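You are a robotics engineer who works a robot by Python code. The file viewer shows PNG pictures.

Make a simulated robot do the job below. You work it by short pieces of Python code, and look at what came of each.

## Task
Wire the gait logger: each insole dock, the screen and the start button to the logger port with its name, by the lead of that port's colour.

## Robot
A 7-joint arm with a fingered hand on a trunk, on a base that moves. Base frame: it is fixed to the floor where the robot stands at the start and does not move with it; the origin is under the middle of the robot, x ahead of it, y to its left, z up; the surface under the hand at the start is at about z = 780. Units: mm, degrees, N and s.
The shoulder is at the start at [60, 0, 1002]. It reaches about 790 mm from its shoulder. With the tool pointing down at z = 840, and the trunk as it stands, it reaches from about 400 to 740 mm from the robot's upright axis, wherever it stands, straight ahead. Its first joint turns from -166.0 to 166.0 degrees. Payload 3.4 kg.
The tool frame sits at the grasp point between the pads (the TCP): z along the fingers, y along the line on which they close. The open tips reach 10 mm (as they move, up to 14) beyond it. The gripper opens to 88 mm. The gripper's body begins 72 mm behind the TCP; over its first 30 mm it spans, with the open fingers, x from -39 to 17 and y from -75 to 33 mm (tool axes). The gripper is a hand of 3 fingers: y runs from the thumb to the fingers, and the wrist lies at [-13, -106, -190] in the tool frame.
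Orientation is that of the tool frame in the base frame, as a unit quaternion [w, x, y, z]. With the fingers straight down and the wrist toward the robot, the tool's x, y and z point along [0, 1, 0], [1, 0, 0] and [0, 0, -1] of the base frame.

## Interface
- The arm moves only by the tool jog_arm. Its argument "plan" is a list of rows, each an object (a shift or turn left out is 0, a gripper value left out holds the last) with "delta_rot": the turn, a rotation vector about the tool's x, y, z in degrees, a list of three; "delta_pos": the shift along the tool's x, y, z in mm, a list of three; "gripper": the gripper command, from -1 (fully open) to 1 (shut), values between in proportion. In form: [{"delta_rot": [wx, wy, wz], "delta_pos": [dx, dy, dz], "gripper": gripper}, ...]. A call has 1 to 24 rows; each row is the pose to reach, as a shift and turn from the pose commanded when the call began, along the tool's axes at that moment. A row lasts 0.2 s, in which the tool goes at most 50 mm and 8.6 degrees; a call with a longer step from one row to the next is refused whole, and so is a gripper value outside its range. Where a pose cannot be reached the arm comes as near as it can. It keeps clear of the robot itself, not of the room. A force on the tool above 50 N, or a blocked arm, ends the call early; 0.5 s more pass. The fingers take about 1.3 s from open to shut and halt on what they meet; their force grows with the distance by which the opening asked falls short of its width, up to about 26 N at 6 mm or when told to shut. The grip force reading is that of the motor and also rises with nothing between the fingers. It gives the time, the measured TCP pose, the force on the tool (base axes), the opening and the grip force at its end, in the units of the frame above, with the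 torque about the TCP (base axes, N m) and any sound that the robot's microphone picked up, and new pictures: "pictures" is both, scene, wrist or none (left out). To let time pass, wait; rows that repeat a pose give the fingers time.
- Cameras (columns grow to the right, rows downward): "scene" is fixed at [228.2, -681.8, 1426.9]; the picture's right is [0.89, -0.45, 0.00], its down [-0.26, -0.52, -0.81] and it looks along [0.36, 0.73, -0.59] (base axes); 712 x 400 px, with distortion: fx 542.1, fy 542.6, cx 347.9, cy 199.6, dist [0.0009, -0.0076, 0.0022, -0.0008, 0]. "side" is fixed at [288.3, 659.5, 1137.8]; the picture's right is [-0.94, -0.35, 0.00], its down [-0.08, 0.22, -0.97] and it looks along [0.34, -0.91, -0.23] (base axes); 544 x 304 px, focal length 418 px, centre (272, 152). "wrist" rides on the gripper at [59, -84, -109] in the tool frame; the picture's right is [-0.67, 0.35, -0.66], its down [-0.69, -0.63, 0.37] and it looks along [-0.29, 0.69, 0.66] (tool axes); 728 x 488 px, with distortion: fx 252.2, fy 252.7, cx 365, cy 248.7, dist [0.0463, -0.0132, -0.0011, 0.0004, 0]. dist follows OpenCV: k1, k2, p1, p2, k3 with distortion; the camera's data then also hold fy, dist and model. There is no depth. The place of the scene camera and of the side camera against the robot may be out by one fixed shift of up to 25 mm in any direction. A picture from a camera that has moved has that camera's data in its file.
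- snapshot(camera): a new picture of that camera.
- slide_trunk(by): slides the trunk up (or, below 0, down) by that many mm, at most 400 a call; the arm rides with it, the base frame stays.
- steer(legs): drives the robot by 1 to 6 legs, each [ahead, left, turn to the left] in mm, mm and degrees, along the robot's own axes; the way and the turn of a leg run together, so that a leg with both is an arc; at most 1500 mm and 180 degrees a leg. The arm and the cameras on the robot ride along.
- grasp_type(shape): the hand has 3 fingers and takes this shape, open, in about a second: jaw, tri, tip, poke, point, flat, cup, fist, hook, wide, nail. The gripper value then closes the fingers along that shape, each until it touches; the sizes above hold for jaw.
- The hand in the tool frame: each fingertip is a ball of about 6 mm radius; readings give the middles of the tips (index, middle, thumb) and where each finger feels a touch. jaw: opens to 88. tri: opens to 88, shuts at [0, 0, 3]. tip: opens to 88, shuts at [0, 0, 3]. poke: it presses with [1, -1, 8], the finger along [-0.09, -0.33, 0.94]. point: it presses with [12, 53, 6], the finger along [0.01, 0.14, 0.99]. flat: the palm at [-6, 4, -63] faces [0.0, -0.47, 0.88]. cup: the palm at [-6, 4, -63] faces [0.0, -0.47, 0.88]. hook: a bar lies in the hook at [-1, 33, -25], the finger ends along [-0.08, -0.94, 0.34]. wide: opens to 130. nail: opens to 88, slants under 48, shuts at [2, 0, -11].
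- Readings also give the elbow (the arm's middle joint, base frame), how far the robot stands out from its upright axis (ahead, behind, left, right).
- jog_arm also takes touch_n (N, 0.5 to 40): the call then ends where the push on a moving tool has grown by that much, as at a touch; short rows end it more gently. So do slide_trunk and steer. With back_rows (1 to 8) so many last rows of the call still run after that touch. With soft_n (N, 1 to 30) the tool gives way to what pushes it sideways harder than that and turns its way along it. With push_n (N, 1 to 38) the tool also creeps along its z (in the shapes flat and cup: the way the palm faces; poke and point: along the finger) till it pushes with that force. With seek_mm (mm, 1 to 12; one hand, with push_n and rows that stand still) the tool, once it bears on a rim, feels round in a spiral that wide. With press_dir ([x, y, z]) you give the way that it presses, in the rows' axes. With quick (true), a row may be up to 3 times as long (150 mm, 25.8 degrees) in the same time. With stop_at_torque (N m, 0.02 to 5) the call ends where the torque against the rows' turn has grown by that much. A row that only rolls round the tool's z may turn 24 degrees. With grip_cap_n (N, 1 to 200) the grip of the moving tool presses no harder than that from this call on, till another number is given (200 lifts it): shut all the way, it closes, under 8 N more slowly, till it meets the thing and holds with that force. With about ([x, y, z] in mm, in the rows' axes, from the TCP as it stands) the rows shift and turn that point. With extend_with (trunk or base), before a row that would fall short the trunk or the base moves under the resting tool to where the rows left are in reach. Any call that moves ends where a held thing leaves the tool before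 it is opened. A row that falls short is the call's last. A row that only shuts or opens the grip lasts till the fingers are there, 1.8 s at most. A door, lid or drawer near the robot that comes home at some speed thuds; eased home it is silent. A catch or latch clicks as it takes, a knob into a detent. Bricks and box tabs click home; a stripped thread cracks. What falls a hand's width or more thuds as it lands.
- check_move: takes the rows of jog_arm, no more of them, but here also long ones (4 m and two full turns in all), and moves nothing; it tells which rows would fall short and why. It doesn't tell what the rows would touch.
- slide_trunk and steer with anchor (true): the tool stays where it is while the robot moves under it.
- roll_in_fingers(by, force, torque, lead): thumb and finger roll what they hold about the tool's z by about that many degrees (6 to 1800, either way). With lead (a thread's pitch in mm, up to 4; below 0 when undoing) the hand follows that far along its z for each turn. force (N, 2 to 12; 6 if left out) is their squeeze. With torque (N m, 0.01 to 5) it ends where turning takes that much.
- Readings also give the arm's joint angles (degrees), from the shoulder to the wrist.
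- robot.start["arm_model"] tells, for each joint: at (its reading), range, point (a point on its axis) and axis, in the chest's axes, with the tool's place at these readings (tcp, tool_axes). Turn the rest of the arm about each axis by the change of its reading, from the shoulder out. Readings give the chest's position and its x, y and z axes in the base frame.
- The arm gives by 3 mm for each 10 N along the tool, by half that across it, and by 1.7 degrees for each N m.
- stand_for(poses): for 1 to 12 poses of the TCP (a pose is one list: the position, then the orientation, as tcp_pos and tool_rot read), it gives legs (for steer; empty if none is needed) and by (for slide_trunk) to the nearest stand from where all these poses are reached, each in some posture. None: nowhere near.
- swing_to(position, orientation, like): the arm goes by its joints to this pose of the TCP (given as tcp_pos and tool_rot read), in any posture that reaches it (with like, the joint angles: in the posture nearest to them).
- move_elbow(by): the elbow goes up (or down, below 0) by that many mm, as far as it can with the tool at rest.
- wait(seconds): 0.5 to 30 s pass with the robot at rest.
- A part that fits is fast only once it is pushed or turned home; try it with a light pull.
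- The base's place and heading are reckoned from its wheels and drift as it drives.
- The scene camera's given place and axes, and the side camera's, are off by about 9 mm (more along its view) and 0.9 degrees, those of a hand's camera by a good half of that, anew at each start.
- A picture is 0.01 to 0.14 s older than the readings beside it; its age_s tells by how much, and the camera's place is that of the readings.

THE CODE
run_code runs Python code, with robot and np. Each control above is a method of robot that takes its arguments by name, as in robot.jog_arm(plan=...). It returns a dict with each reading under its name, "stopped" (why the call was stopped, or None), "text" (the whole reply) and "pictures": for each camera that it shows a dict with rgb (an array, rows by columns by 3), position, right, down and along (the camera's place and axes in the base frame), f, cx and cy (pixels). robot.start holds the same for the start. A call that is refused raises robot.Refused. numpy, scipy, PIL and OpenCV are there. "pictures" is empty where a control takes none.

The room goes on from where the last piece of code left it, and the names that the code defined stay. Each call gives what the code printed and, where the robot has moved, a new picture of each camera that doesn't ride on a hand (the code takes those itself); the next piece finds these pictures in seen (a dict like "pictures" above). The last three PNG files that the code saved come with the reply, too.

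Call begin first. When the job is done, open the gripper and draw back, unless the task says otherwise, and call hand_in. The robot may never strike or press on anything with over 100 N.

Request:
begin()

```text
The code runs in /workdir/runs/start0.
time_s: 0.0
tcp_pos: [452.9, 106.1, 1129.3]
tool_rot: [0.0, 0.707, 0.707, 0.0]
ft_force: [0.4, 0.6, 0.1]
torque: [-0.01, -0.01, -0.01]
gripper_width: 87.6
finger_force: 0.1
shape: jaw
fingertips: [[4.8, 49.3, 1.7], [-9.0, 50.1, 3.0], [-0.4, -49.1, 0.7]]
joint angles: [-14.1, -8.7, 3.4, 95.0, -11.7, 58.6, 20.5]
elbow: [54.8, -0.9, 1262.8]
trunk travel left (down, up): [-475.0, 115.0]
robot x, y, heading: [3.2, 2.4, 0.1]
stands out: [517.0, 245.0, 240.0, 236.0]
chest position: [-0.6, 1.5, 1000.8]
chest axes: [[1.0, 0.0, 0.0005], [0.0, 1.0, -0.0007], [-0.0005, 0.0007, 1.0]]
at 0 s; pictures: scene, side
```

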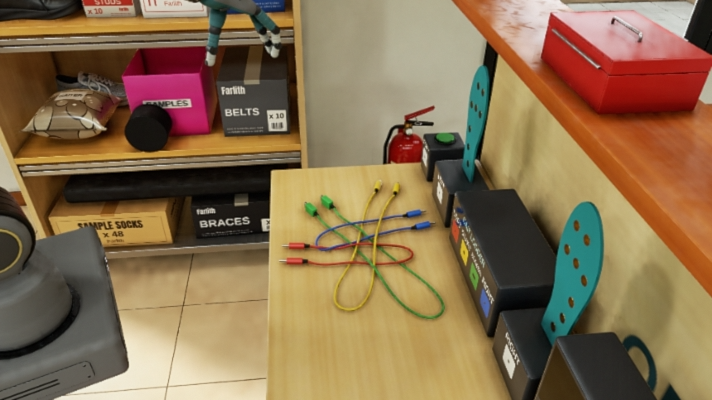

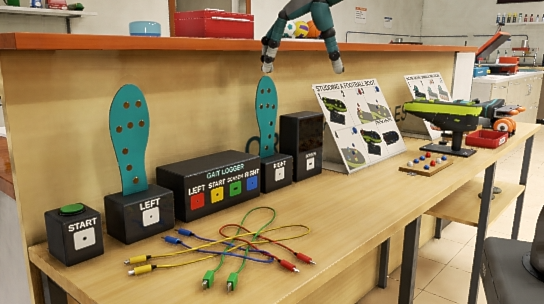

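```python
import numpy as np, cv2, json
from PIL import Image
print({k:v for k,v in robot.start.items() if k not in('pictures',)})
def save(p,name,scale=1,crop=None):
    im=Image.fromarray(p['rgb'] if isinstance(p,dict) else p)
    if crop: im=im.crop(crop)
    if scale!=1: im=im.resize((int(im.width*scale),int(im.height*scale)),Image.LANCZOS)
    im.save(name+'.png')
r=robot.snapshot(camera='wrist')
print(r.keys()); 
p=r['pictures']['wrist']
print({k:v for k,v in p.items() if k!='rgb'})
save(p,'w',2)
save(robot.start['pictures']['side'],'side',4,(30,130,350,304))
save(robot.start['pictures']['scene'],'scene',4,(260,120,620,400))
```

```text
{'stopped': None, 'text': 'time_s: 0.0\ntcp_pos: [452.9, 106.1, 1129.3]\ntool_rot: [0.0, 0.707, 0.707, 0.0]\nft_force: [0.4, 0.6, 0.1]\ntorque: [-0.01, -0.01, -0.01]\ngripper_width: 87.6\nfinger_force: 0.1\nshape: jaw\nfingertips: [[4.8, 49.3, 1.7], [-9.0, 50.1, 3.0], [-0.4, -49.1, 0.7]]\njoint angles: [-14.1, -8.7, 3.4, 95.0, -11.7, 58.6, 20.5]\nelbow: [54.8, -0.9, 1262.8]\ntrunk travel left (down, up): [-475.0, 115.0]\nrobot x, y, heading: [3.2, 2.4, 0.1]\nstands out: [517.0, 245.0, 240.0, 236.0]\nchest position: [-0.6, 1.5, 1000.8]\nchest axes: [[1.0, 0.0, 0.0005], [0.0, 1.0, -0.0007], [-0.0005, 0.0007, 1.0]]', 'time_s': 0.0, 'tcp_pos': [452.9, 106.1, 1129.3], 'tool_rot': [0.0, 0.707, 0.707, 0.0], 'ft_force': [0.4, 0.6, 0.1], 'torque': [-0.01, -0.01, -0.01], 'gripper_width': 87.6, 'finger_force': 0.1, 'shape': 'jaw', 'fingertips': [[4.8, 49.3, 1.7], [-9.0, 50.1, 3.0], [-0.4, -49.1, 0.7]], 'joint angles': [-14.1, -8.7, 3.4, 95.0, -11.7, 58.6, 20.5], 'elbow': [54.8, -0.9, 1262.8], 'trunk travel left (down, up)': [-475.0, 115.0], 'robot x, y, heading': [3.2, 2.4, 0.1], 'stands out': [517.0, 245.0, 240.0, 236.0], 'chest position': [-0.6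, 1.5, 1000.8], 'chest axes': [[1.0, 0.0, 0.0005], [0.0, 1.0, -0.0007], [-0.0005, 0.0007, 1.0]], 'arm_model': {'at': [-14.05, -8.71, 3.38, 94.96, -11.68, 58.61, 20.5], 'range': [[-164.0, 164.0], [-84.0, 118.0], [-147.0, 147.0], [2.0, 147.0], [-164.0, 164.0], [-115.0, 115.0], [-172.0, 172.0]], 'point': [[60.5, -0.6, -153.2], [60.5, -0.7, 0.3], [49.1, -3.6, 77.5], [54.7, -0.2, 262.9], [147.1, 29.1, 303.5], [348.2, 92.2, 317.2], [390.3, 92.2, 261.3]], 'axis': [[-0.0005, 0.0007, -1.0], [-0.2428, 0.9701, 0.0008], [-0.1464, -0.0374, 0.9885], [-0.299, 0.9542, -0.0082], [0.9521, 0.2988, 0.0649], [-0.2797, 0.9368, -0.2099], [0.6013, 0.0005, -0.799]], 'slides': [False, False, False, False, False, False, False], 'tcp': [454.0, 105.0, 127.4], 'tool_axes': [[0.0, 1.0, 0.0007], [1.0, 0.0, -0.0006], [-0.0006, 0.0007, -1.0]]}}
dict_keys(['stopped', 'text', 'taken', 'pictures'])
{'position': array([ 368.2,  167.7, 1237.8]), 'right': array([ 0.3479, -0.6704,  0.6554]), 'down': array([-0.6301, -0.6848, -0.366 ]), 'along': array([ 0.6942, -0.2857, -0.6607]), 'f': 252.2, 'cx': 365.0, 'cy': 248.7, 'fy': 252.7, 'dist': array([ 0.0463, -0.0132, -0.0011,  0.0004,  0.    ]), 'model': 'radial', 'age_s': 0.038}
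at 0 s; pictures: w.png, side.png, scene.png
```

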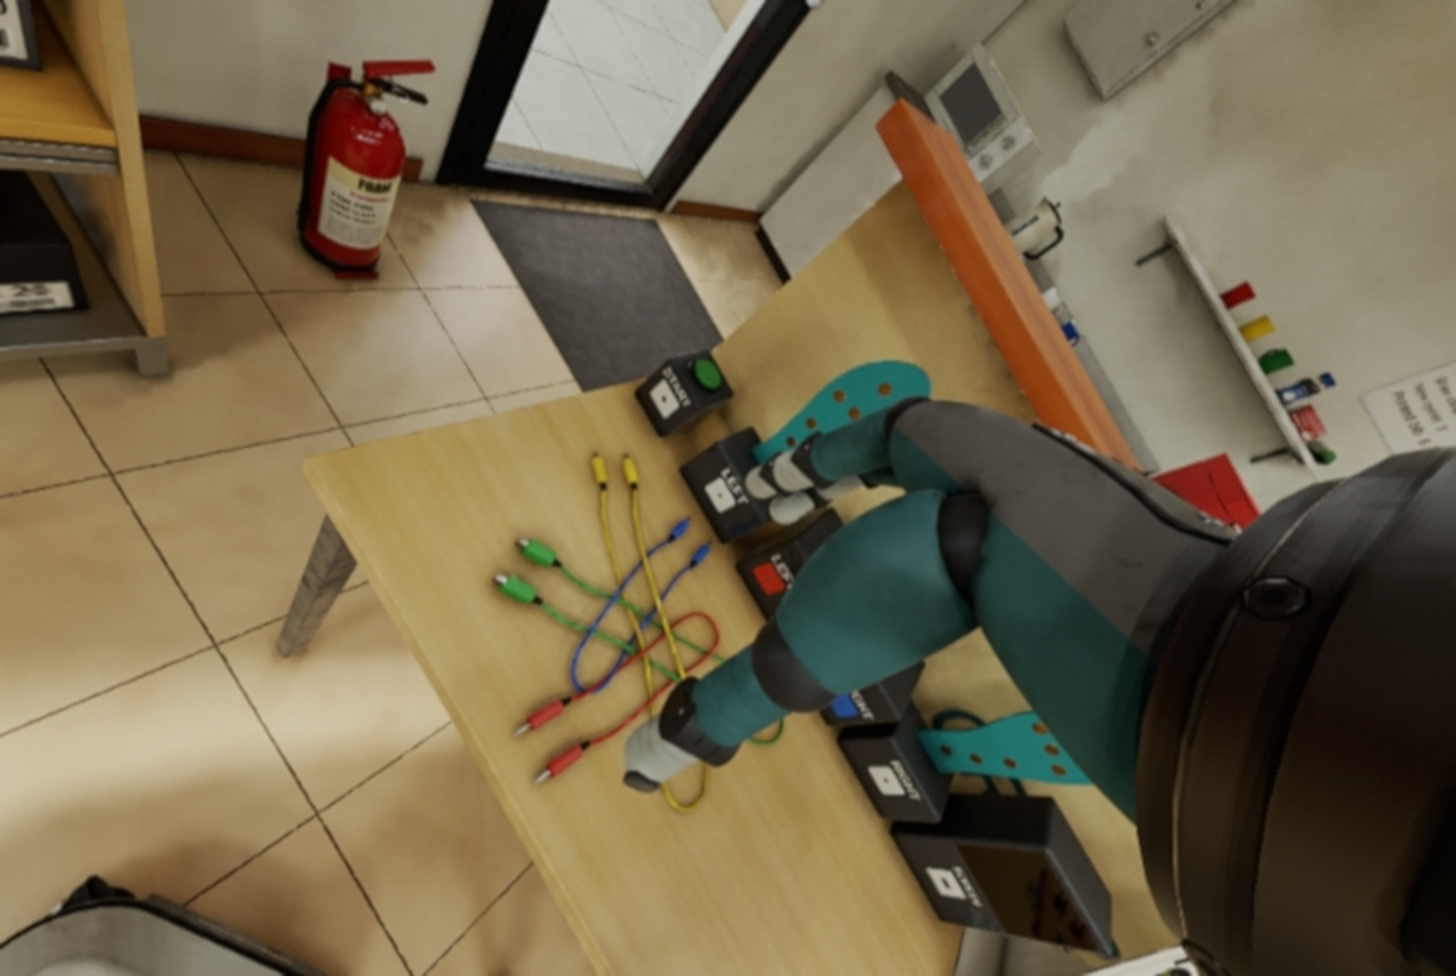

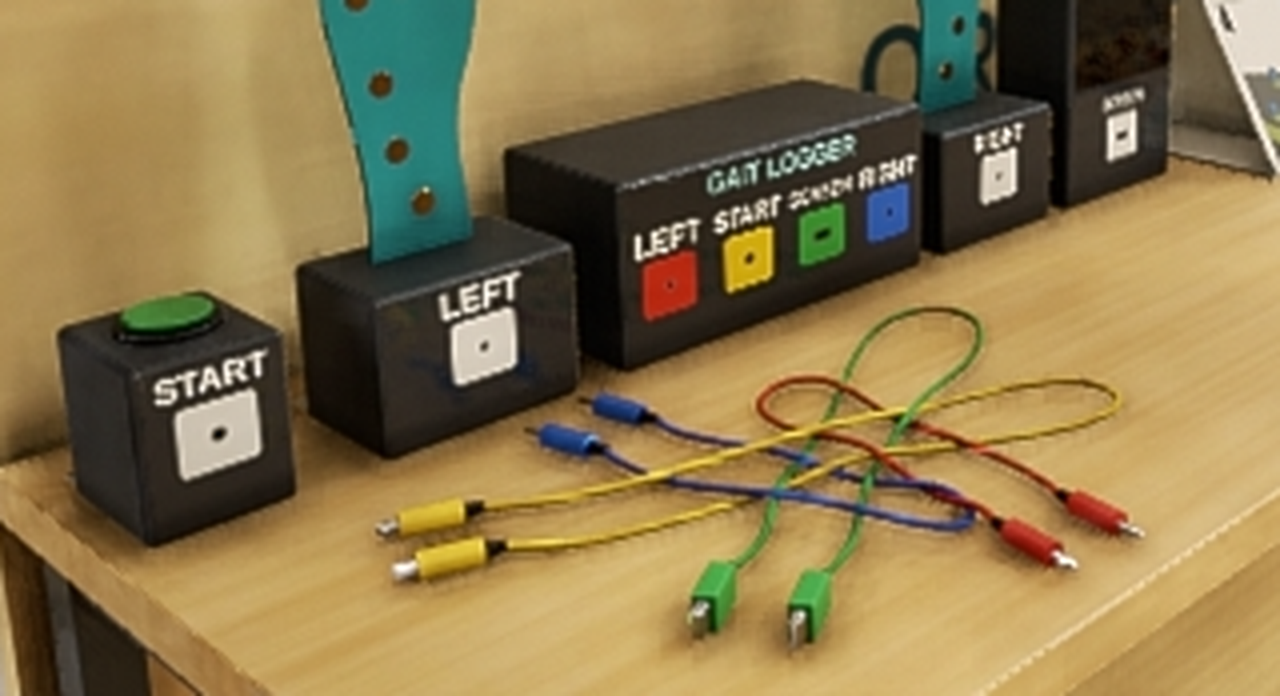

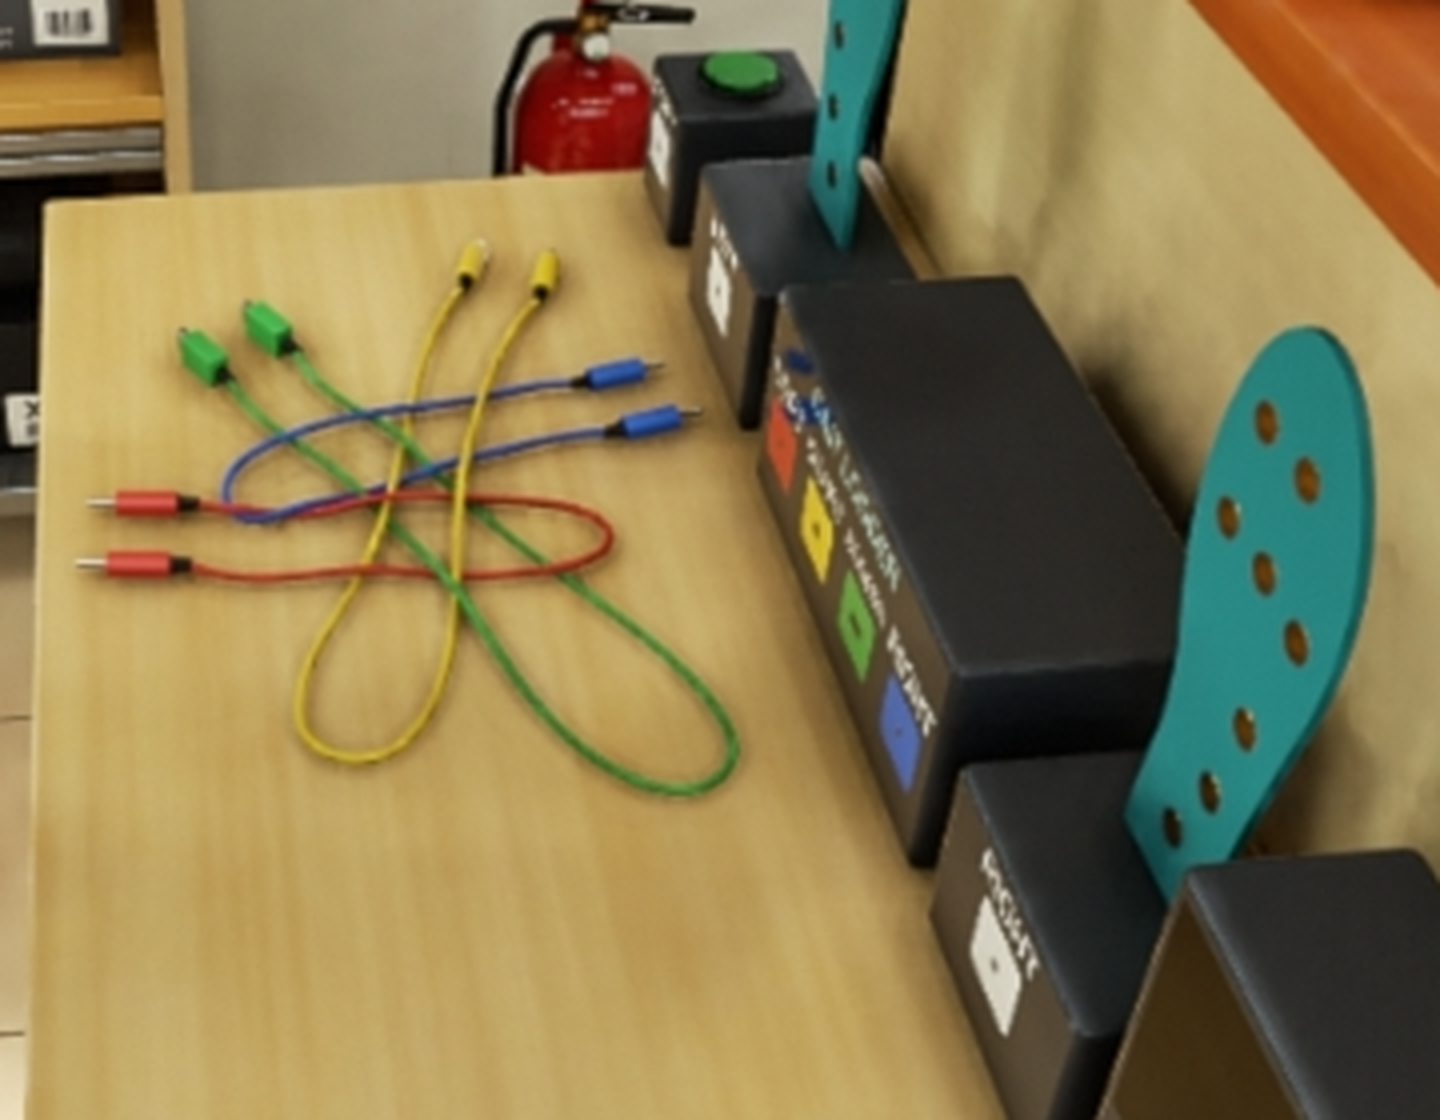

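```python
from scipy.spatial.transform import Rotation as Rot
np.set_printoptions(precision=1,suppress=True,linewidth=160)
def Kd(c):
    K=np.array([[c['f'],0,c['cx']],[0,c.get('fy',c['f']),c['cy']],[0,0,1.]])
    d=np.array(c.get('dist',np.zeros(5)),float) if c.get('dist') is not None else np.zeros(5)
    return K,d
def camR(c):
    M=np.array([c['right'],c['down'],c['along']],float).T
    u,s,vt=np.linalg.svd(M); return u@vt
def ray(c,uv):
    K,d=Kd(c)
    n=cv2.undistortPointsIter(np.array(uv,float).reshape(1,1,2),K,d,None,None,(3,100,1e-9)).ravel()
    v=camR(c)@np.array([n[0],n[1],1]); return np.array(c['position'],float),v/np.linalg.norm(v)
def onz(c,uv,z=780):
    o,v=ray(c,uv); return o+v*(z-o[2])/v[2]
def proj(c,P):
    K,d=Kd(c); P=np.atleast_2d(np.array(P,float))
    Q=(P-np.array(c['position']))@camR(c)
    return cv2.projectPoints(Q,np.zeros(3),np.zeros(3),K,d)[0].reshape(-1,2)
def tri(obs):
    A=np.zeros((3,3));b=np.zeros(3)
    for c,uv in obs:
        o,v=ray(c,uv);M=np.eye(3)-np.outer(v,v);A+=M;b+=M@o
    P=np.linalg.solve(A,b)
    return P,[float(np.round(np.linalg.norm(proj(c,P)[0]-uv),1)) for c,uv in obs]
sc=robot.start['pictures']['scene'];sd=robot.start['pictures']['side'];w0=p
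S=lambda x,y:np.array([260+x/4-.375,120+y/4-.375])
D=lambda x,y:np.array([30+x/4-.375,130+y/4-.375])
W=lambda x,y:np.array([x/2-.25,y/2-.25])
for n,a,b,c in [('START',S(660,148),D(218,433),W(663,398)),('LEFT',S(718,291),D(484,346),W(722,493)),('Lred',S(781,443),D(670,285),W(769,578)),('Lyel',S(816,530),D(749,258),None),('Lgrn',S(856,626),D(822,234),None),('Lblu',S(899,732),D(889,211),W(845,706)),('RIGHT',S(995,965),D(999,176),W(886,781)),('SCREEN',None,D(1122,135),W(945,884))]:
    obs=[(cc,u) for cc,u in zip((sc,sd,w0),(a,b,c)) if u is not None]
    print(n,*tri(obs))
for n,a,b,c in [('y1',S(472,262),D(450,558),W(599,470)),('y2',S(545,272),D(432,517),W(631,470)),('g1',S(203,355),D(808,603),W(517,589)),('g2',S(267,326),D(713,595),W(538,553)),('b1',S(613,374),D(567,440),W(681,530)),('b2',S(651,421),D(618,408),W(701,554)),('r1',S(147,503),D(1030,541),W(546,714)),('r2',S(138,564),D(1096,511),W(566,760))]:
    print(n,*tri([(sc,a),(sd,b),(w0,c)]),onz(w0,c,786),onz(sc,a,786))
for uv in [(304,462),(610,976),(640,385)]: print(onz(w0,W(*uv)))
print(tri([(sc,np.array([484,66])),(sd,np.array([130,84])),(w0,W(928,385))]))
print(onz(sd,(0,35),1100))
```

```text
START [831.7 137.6 821.6] [4.4, 3.6, 4.4]
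LEFT [784.7  11.9 822.6] [5.6, 3.5, 5.3]
Lred [742.8 -97.6 821.7] [5.7, 3.1, 4.6]
Lyel [ 721.1 -145.1  816.2] [3.4, 2.6]
Lgrn [ 700.9 -199.9  815.8] [3.7, 2.5]
Lblu [ 680.  -262.1  823.6] [7.3, 3.8, 5.3]
RIGHT [ 643.1 -360.3  821.3] [7.7, 2.9, 4.4]
SCREEN [ 611.3 -535.7  804.5] [0.6, 0.9]
y1 [716.1 134.  782.9] [4.5, 3.6, 5.1] [723.9 126.6 786. ] [703.4 130.  786. ]
y2 [745.6 107.9 784.2] [4.7, 3.7, 5.2] [755.9  99.6 786. ] [732.9 105.  786. ]
g1 [556.3 117.5 785.3] [5.5, 3.5, 6.6] [564.6 110.5 786. ] [545.1 118.3 786. ]
g2 [594.6 125.1 785.6] [5.3, 3.9, 6.4] [603.3 117.4 786. ] [583.5 126.2 786. ]
b1 [732.9  18.7 783.5] [5.8, 4.0, 5.3] [742.6   8.7 786. ] [717.9  14.7 786. ]
b2 [728.8 -20.3 783.4] [5.5, 3.5, 4.6] [737.1 -29.3 786. ] [714.4 -24.6 786. ]
r1 [491.4  30.7 780.7] [6.2, 3.5, 6.7] [497.8  24.8 786. ] [478.2  27.  786. ]
r2 [472.4  -5.9 780.8] [6.5, 3.5, 6.8] [479.  -11.7 786. ] [459.4  -9.  786. ]
[543.4 290.1 780. ]
[ 381.4 -134.9  780. ]
[875.8 158.8 780. ]
(array([ 824.9,  -10.2, 1079.3]), [3.7, 4.3, 5.2])
[-682.4 1398.6 1100. ]
at 0 s; pictures: none, as the robot has not moved
```

```python
from scipy.optimize import least_squares
am=robot.start['arm_model']
AT=np.array(am['at']);PT=np.array(am['point']);AX=np.array(am['axis']);AX/=np.linalg.norm(AX,axis=1)[:,None];RNG=np.array(am['range'])
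def fk(q,pts=False):
    R=np.eye(3);t=np.zeros(3);J=[]
    for i in range(7):
        J.append(R@PT[i]+t)
        Ri=Rot.from_rotvec(AX[i]*np.radians(q[i]-AT[i])).as_matrix()
        t=t+R@(PT[i]-Ri@PT[i]);R=R@Ri
    P=R@np.array(am['tcp'])+t;RR=R@np.array(am['tool_axes']).T
    return (P,RR,np.array(J)) if pts else (P,RR)
def q2R(q): return Rot.from_quat([q[1],q[2],q[3],q[0]]).as_matrix()
def R2q(R):
    x,y,z,w=Rot.from_matrix(R).as_quat();return [float(w),float(x),float(y),float(z)]
last=robot.start
def upd(r,show=True):
    global last
    last=r
    if show: print('t',r['time_s'],'P',r['tcp_pos'],'F',r['ft_force'],'T',r['torque'],'w',r['gripper_width'],'gf',r['finger_force'],'stop',r['stopped'],'q',r['joint angles'])
    return r
def cur(): return np.array(last['tcp_pos'],float),q2R(last['tool_rot'])
def axes(h): 
    h=np.radians(h);return np.array([np.cos(h),np.sin(h),0]),np.array([-np.sin(h),np.cos(h),0])
UP=np.array([0,0,1.])
def Rplug(h,tilt=0,roll=0):
    # plug points along heading h = tool -x; tilt: hand leans back from the tip; roll about the plug axis
    n,l=axes(h)
    R=np.array([-n,l,-UP]).T
    R=Rot.from_rotvec(-l*np.radians(tilt)).as_matrix()@R
    return Rot.from_rotvec(n*np.radians(roll)).as_matrix()@R
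print(Rplug(0,30))
def ik(P,R,q0,w=0.02):
    def f(q):
        p,r=fk(q)
        return np.r_[p-P,Rot.from_matrix(r@R.T).as_rotvec()*200,(q-q0)*w*0.1]
    s=least_squares(f,np.clip(q0,RNG[:,0]+1,RNG[:,1]-1),bounds=(RNG[:,0],RNG[:,1]))
    return s.x,np.linalg.norm(s.fun[:6])
q0=np.array(last['joint angles'])
for tilt in (0,25,40):
  for x in (450,560):
    for y in (-200,0,200,350):
        q,e=ik(np.array([x,y,-180.]),Rplug(0,tilt),q0);print(tilt,x,y,q,round(e,1),fk(q,True)[2][3])
```

```text
[[-0.9  0.   0.5]
 [ 0.   1.   0. ]
 [-0.5  0.  -0.9]]
0 450 -200 [  55.3   53.7   29.6   71.2    7.2   80.2 -124.8] 0.0 [ 204.2 -178.2  130.1]
0 450 0 [  49.7   41.2   43.8  101.6   10.9   55.  -108.9] 0.0 [ 201.7 -130.6  179.7]
0 450 200 [ 32.1  49.6  58.4 102.3  -7.1  37.6 -73.4] 0.0 [254.1 -87.5 155.1]
0 450 350 [  1.6  54.2  48.9  84.2  -8.6  35.  -57.9] 0.0 [285.6  18.8 134.2]
0 560 -200 [  35.6   82.8   38.1   13.8   -4.7   99.7 -114.8] 14.7 [ 285.8 -135.6    5.9]
0 560 0 [  31.    59.8   35.9   63.2    6.4   69.2 -101.8] 0.0 [ 275.8 -106.5  107.2]
0 560 200 [ 11.3  60.7  40.3  64.1   2.5  55.4 -82.2] 0.0 [300.3 -25.9 104.6]
0 560 350 [-16.2  74.1  32.5  32.2   3.2  61.1 -69.4] 0.0 [303.4  89.3  43.7]
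25 450 -200 [  82.8   54.    54.    93.5    2.1   57.6 -139.9] 0.0 [ 116. -218.  137.]
25 450 0 [ 83.8  62.5  77.8 122.5 -32.9  32.2 -93.7] 0.0 [ 119.3 -230.1  113.8]
25 450 200 [ 43.2  45.5  67.3 123.3 -48.5   8.6 -47. ] 0.0 [ 224.5 -111.1  173.3]
25 450 350 [ -3.1  40.   41.4 105.1 -45.4   4.7 -26.3] 0.0 [246.3  32.2 183. ]
25 560 -200 [  56.8   64.5   42.2   60.7    6.7   66.5 -135.5] 0.0 [ 214.4 -194.    89.3]
25 560 0 [  58.6   62.2   64.5   93.3  -16.7   38.2 -105.4] 0.0 [ 210.8 -186.9  108.6]
25 560 200 [ 30.8  58.5  60.5  94.  -30.1  22.4 -72.8] 0.0 [274.3 -93.1 121.7]
25 560 350 [ -1.2  59.4  46.4  75.1 -28.2  21.2 -58.6] 0.0 [296.1  29.  112.5]
40 450 -200 [ 100.8   71.7   72.6  102.4  -17.8   49.2 -139.1] 0.0 [  46.1 -252.8   72.3]
40 450 0 [ 92.9  70.7  78.9 132.2 -50.6  20.5 -92.9] 0.0 [  81.8 -250.    80. ]
40 450 200 [-12.3  19.8   6.8 133.  -50.3 -29.6 -30. ] 0.0 [177.4  28.8 233.6]
40 450 350 [-45.7  30.7  -4.8 114.  -25.  -18.5 -33.4] 0.0 [176.  113.5 206.7]
40 560 -200 [  73.8   70.7   61.2   75.7   -4.6   52.1 -142.9] 0.0 [ 159.7 -233.6   70.5]
40 560 0 [ 10.2  35.5  -5.8 105.5 -97.2 -49.   -3. ] 0.0 [236.1 -35.9 192.5]
40 560 200 [ -5.9  35.3   9.1 106.2 -77.7 -24.7  -6.2] 0.0 [237.2  23.1 193.2]
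40 560 350 [-15.5  47.3  22.6  88.3 -60.3  -4.2 -18.2] 0.0 [262.1  68.9 153.7]
at 0 s; pictures: none, as the robot has not moved
```

```python
save(sd,'side',3)
save(sc,'scene',2)
for z in (600,700,750,800):
    print(z,onz(sc,(95,227),z),onz(sc,(128,372),z),onz(sd,(485,238),z),onz(sd,(472,300),z))
```

```text
600 [138.8 516.  600. ] [147.   44.7 600. ] [  99.8 -632.7  600. ] [ 162.5 -270.1  600. ]
700 [149.6 371.2 700. ] [156.8 -43.2 700. ] [ 134.9 -392.5  700. ] [185.9 -97.3 700. ]
750 [155.  298.7 750. ] [161.7 -87.1 750. ] [ 152.4 -272.3  750. ] [197.6 -10.9 750. ]
800 [160.4 226.3 800. ] [ 166.6 -131.   800. ] [ 169.9 -152.2  800. ] [209.3  75.6 800. ]
at 0 s; pictures: side.png, scene.png
```

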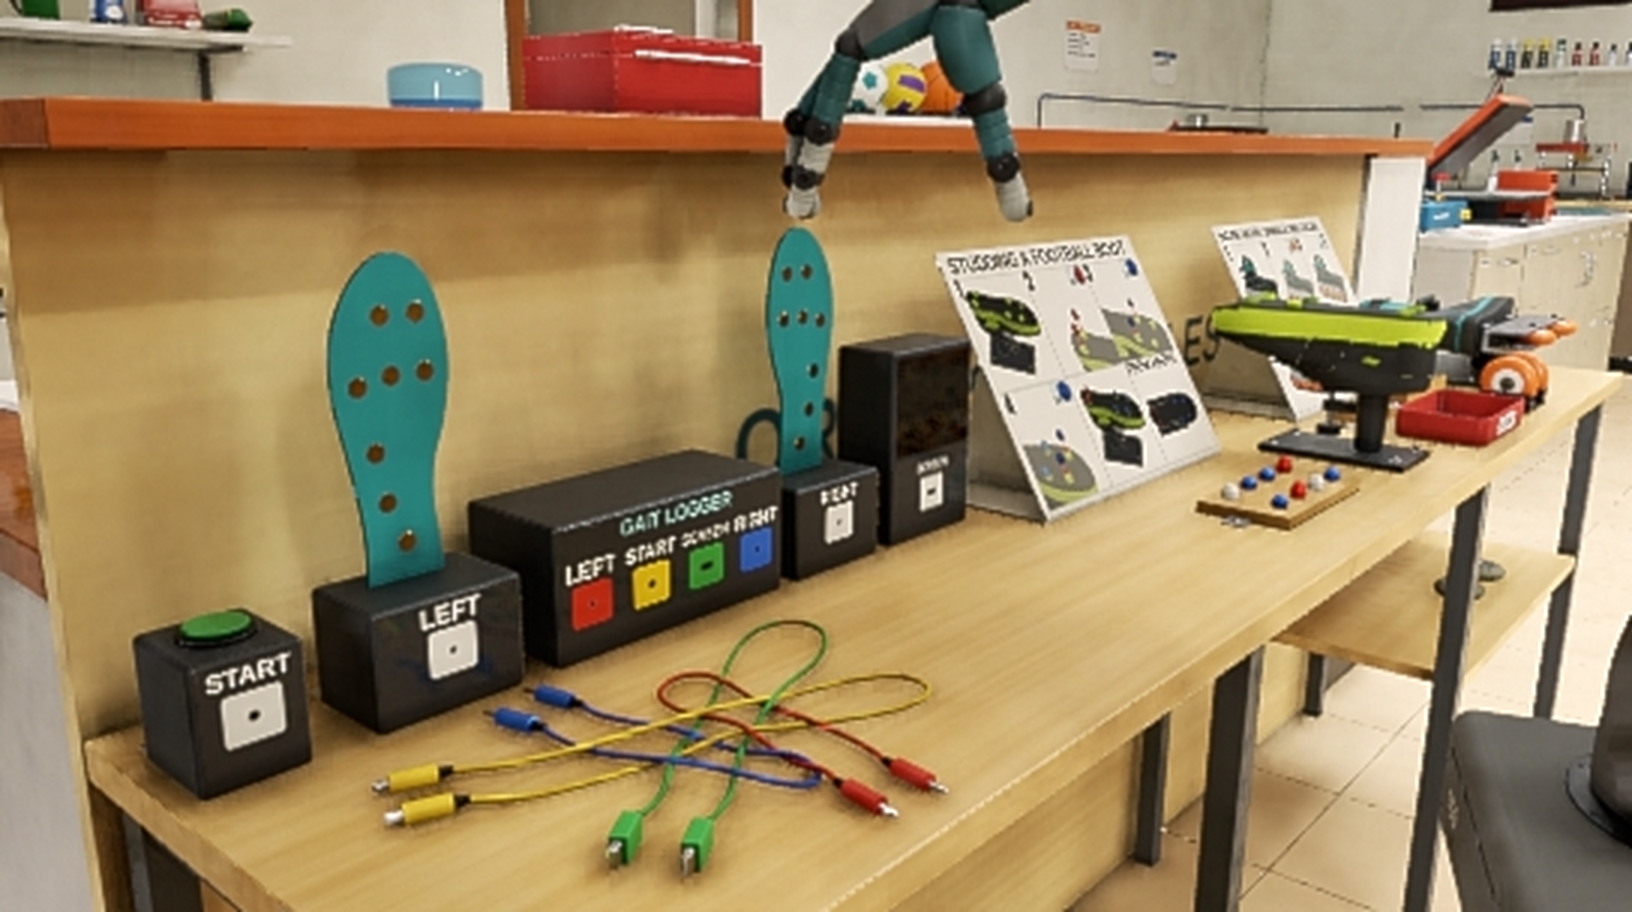

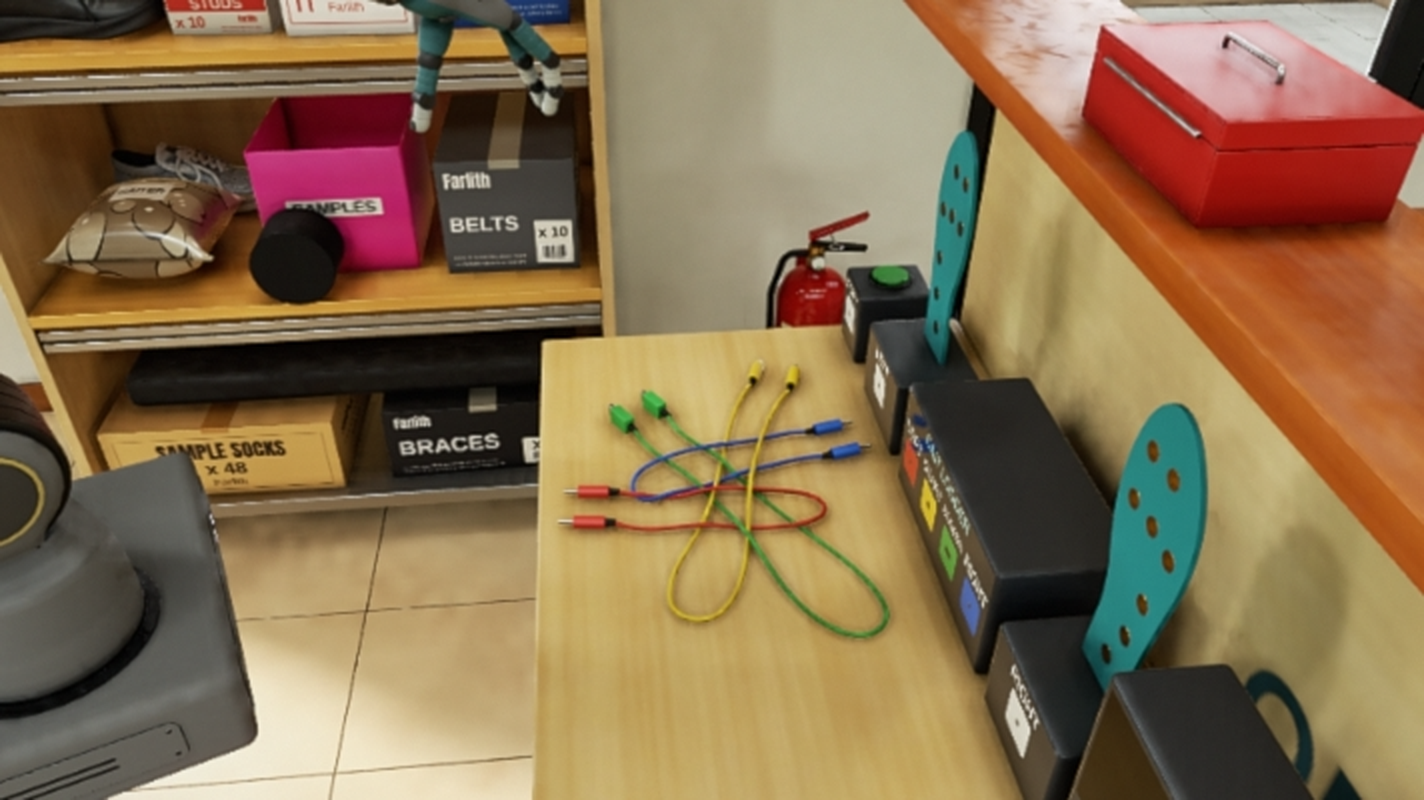

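```python
r=upd(robot.steer(legs=[[0,0,-20.8],[105,110,0]]));print(r['text'])
```

```text
t 2.7 P [599.0, 8.6, 1130.0] F [-0.1, 0.0, 0.3] T [0.01, 0.03, -0.03] w 87.7 gf 0.1 stop None q [-14.0, -8.7, 3.4, 95.0, -11.7, 58.6, 20.5]
time_s: 2.7
tcp_pos: [599.0, 8.6, 1130.0]
tool_rot: [0.002, 0.821, 0.57, 0.0]
ft_force: [-0.1, 0.0, 0.3]
torque: [0.01, 0.03, -0.03]
gripper_width: 87.7
finger_force: 0.1
shape: jaw
fingertips: [[4.8, 49.3, 1.7], [-9.0, 50.1, 3.0], [-0.4, -49.1, 0.7]]
joint angles: [-14.0, -8.7, 3.4, 95.0, -11.7, 58.6, 20.5]
elbow: [188.3, 48.3, 1265.3]
trunk travel left (down, up): [-475.0, 115.0]
robot x, y, heading: [138.9, 63.4, -20.3]
stands out: [517.0, 274.0, 274.0, 268.0]
chest position: [138.8, 67.3, 1002.2]
chest axes: [[0.9371, -0.349, 0.0004], [0.349, 0.9371, -0.0008], [-0.0001, 0.0009, 1.0]]
at 3 s; pictures: scene, side
```

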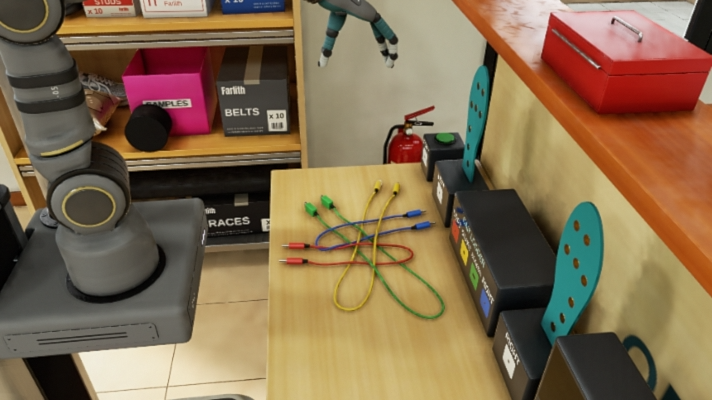

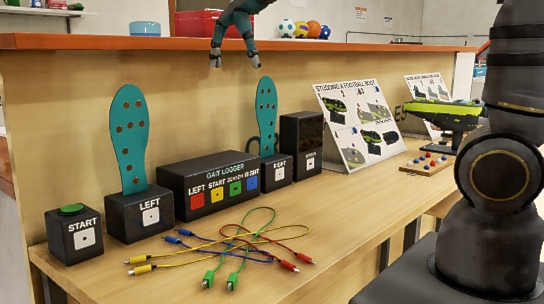

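```python
H=-20.8
N_,L_=axes(H);RT=np.array([N_,L_,UP]).T
def B(p): return RT@np.array(p,float)      # bench -> base
def T(p): return RT.T@np.array(p,float)
def RP(h=0,tilt=0,roll=0): return Rplug(H+h,tilt,roll)
def rows_to(P,R,step=40,rstep=7.5,grip=None,hold=0):
    P0,R0=cur()
    d=R0.T@(np.array(P)-P0);rv=np.degrees(Rot.from_matrix(R0.T@R).as_rotvec())
    n=int(max(1,np.ceil(np.linalg.norm(d)/step),np.ceil(np.linalg.norm(rv)/rstep)))
    rows=[{'delta_pos':(d*(i+1)/n).tolist(),'delta_rot':(rv*(i+1)/n).tolist()} for i in range(n)]
    if grip is not None:
        for x in rows:x['gripper']=grip
    return rows+[dict(rows[-1]) for _ in range(hold)]
def goto(P=None,R=None,step=40,rstep=7.5,grip=None,hold=1,show=True,**kw):
    P0,R0=cur()
    P=P0 if P is None else np.array(P,float);R=R0 if R is None else R
    for k in range(8):
        rows=rows_to(P,R,step,rstep,grip,hold)
        fin=len(rows)<=24
        r=upd(robot.jog_arm(plan=rows[:24],**kw),show and fin)
        if r['stopped']: print('STOP',r['text']);return r
        if fin:break
    e=np.linalg.norm(cur()[0]-P)
    if e>3: print('OFF by',round(e,1),r['text'][:300])
    return r
def chk(P,R):
    rows=rows_to(P,R,200,30)
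    return robot.check_move(plan=rows)['text']
views=[]
def snap(name=None,scale=2,crop=None,keep=True):
    c=robot.snapshot(camera='wrist')['pictures']['wrist']
    c['P'],c['R']=cur();c['tips']=np.array(last['fingertips'])
    views.append(c)
    if name: save(c,name,scale,crop)
    print('view',len(views)-1)
    return c
print(T(cur()[0]))
print(chk(B([540,250,1000]),RP(0,25)))
goto(B([540,250,1000]),RP(0,25))
snap('a')
```

```text
[ 556.9  220.7 1130. ]
every row is in reach
fingertips at the last pose, as now bent (base frame): [[608.0, 88.0, 996.0], [620.0, 84.0, 1001.0], [576.0, -6.0, 998.0]]
t 6.1 P [595.1, 41.9, 999.3] F [-0.6, -0.2, -0.2] T [0.0, 0.02, 0.0] w 87.7 gf 0.0 stop None q [-40.3, -6.6, -33.0, 118.1, 43.3, 47.7, -115.7]
view 0
at 6 s; pictures: scene, side, a.png
```

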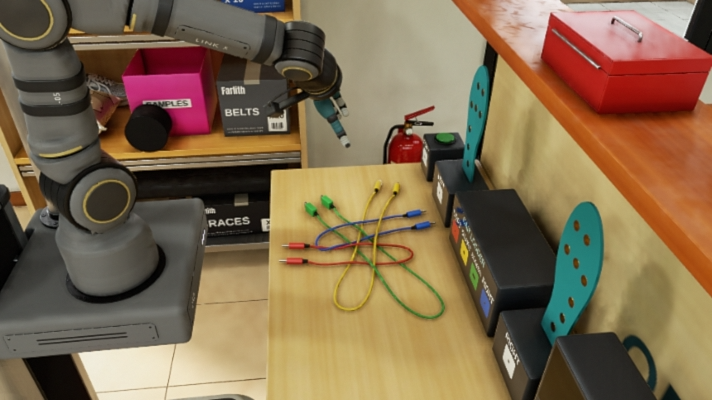

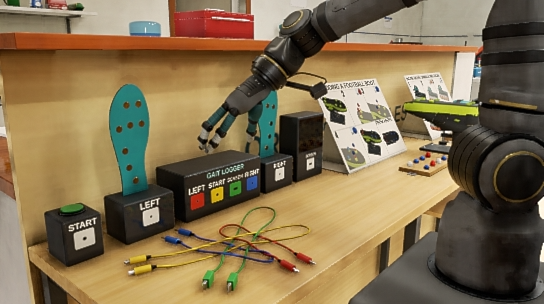

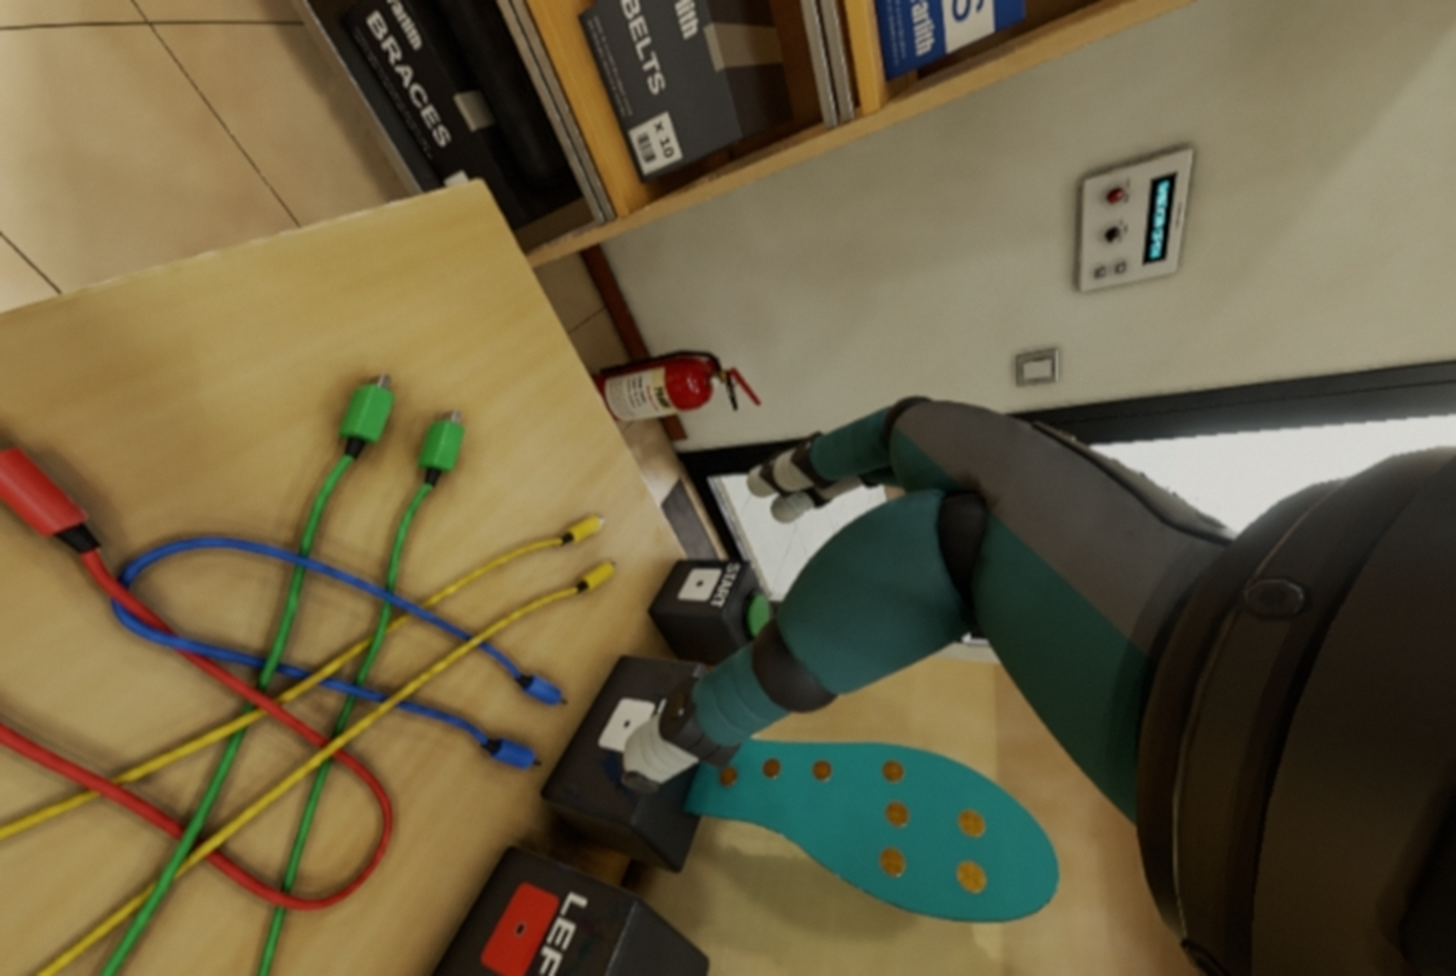

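```python
goto(B([600,230,900]),RP(0,25));snap('a')
goto(B([620,80,890]),RP(0,25));snap('b')
goto(B([620,-50,890]),RP(0,25));snap('c')
```

```text
t 7.3 P [644.8, 1.9, 901.0] F [0.0, -0.1, 0.1] T [0.0, 0.0, 0.01] w 87.7 gf 0.1 stop None q [-32.2, 18.7, -34.6, 112.2, 69.7, 51.2, -143.6]
view 1
t 8.8 P [604.3, -146.5, 889.8] F [0.7, 0.2, -0.4] T [-0.04, -0.01, -0.01] w 87.7 gf 0.1 stop None q [-12.8, 30.0, -40.2, 102.3, 69.2, 70.4, -156.7]
OFF by 3.9 time_s: 8.8
tcp_pos: [604.3, -146.5, 889.8]
tool_rot: [0.212, 0.176, 0.96, -0.041]
ft_force: [0.7, 0.2, -0.4]
torque: [-0.04, -0.01, -0.01]
gripper_width: 87.7
finger_force: 0.1
shape: jaw
fingertips: [[4.8, 49.3, 1.7], [-9.0, 50.1, 3.0], [-0.4, -49.1, 0.7]]
joint angles: [-12.8, 30.0, -40.2, 102.3,
view 2
t 10.3 P [560.4, -267.6, 888.4] F [-1.0, 1.2, -0.6] T [0.03, 0.0, -0.01] w 87.7 gf 0.0 stop None q [7.2, 43.4, -40.8, 83.1, 69.1, 86.4, -161.7]
view 3
at 10 s; pictures: scene, side, a.png, b.png, c.png
```

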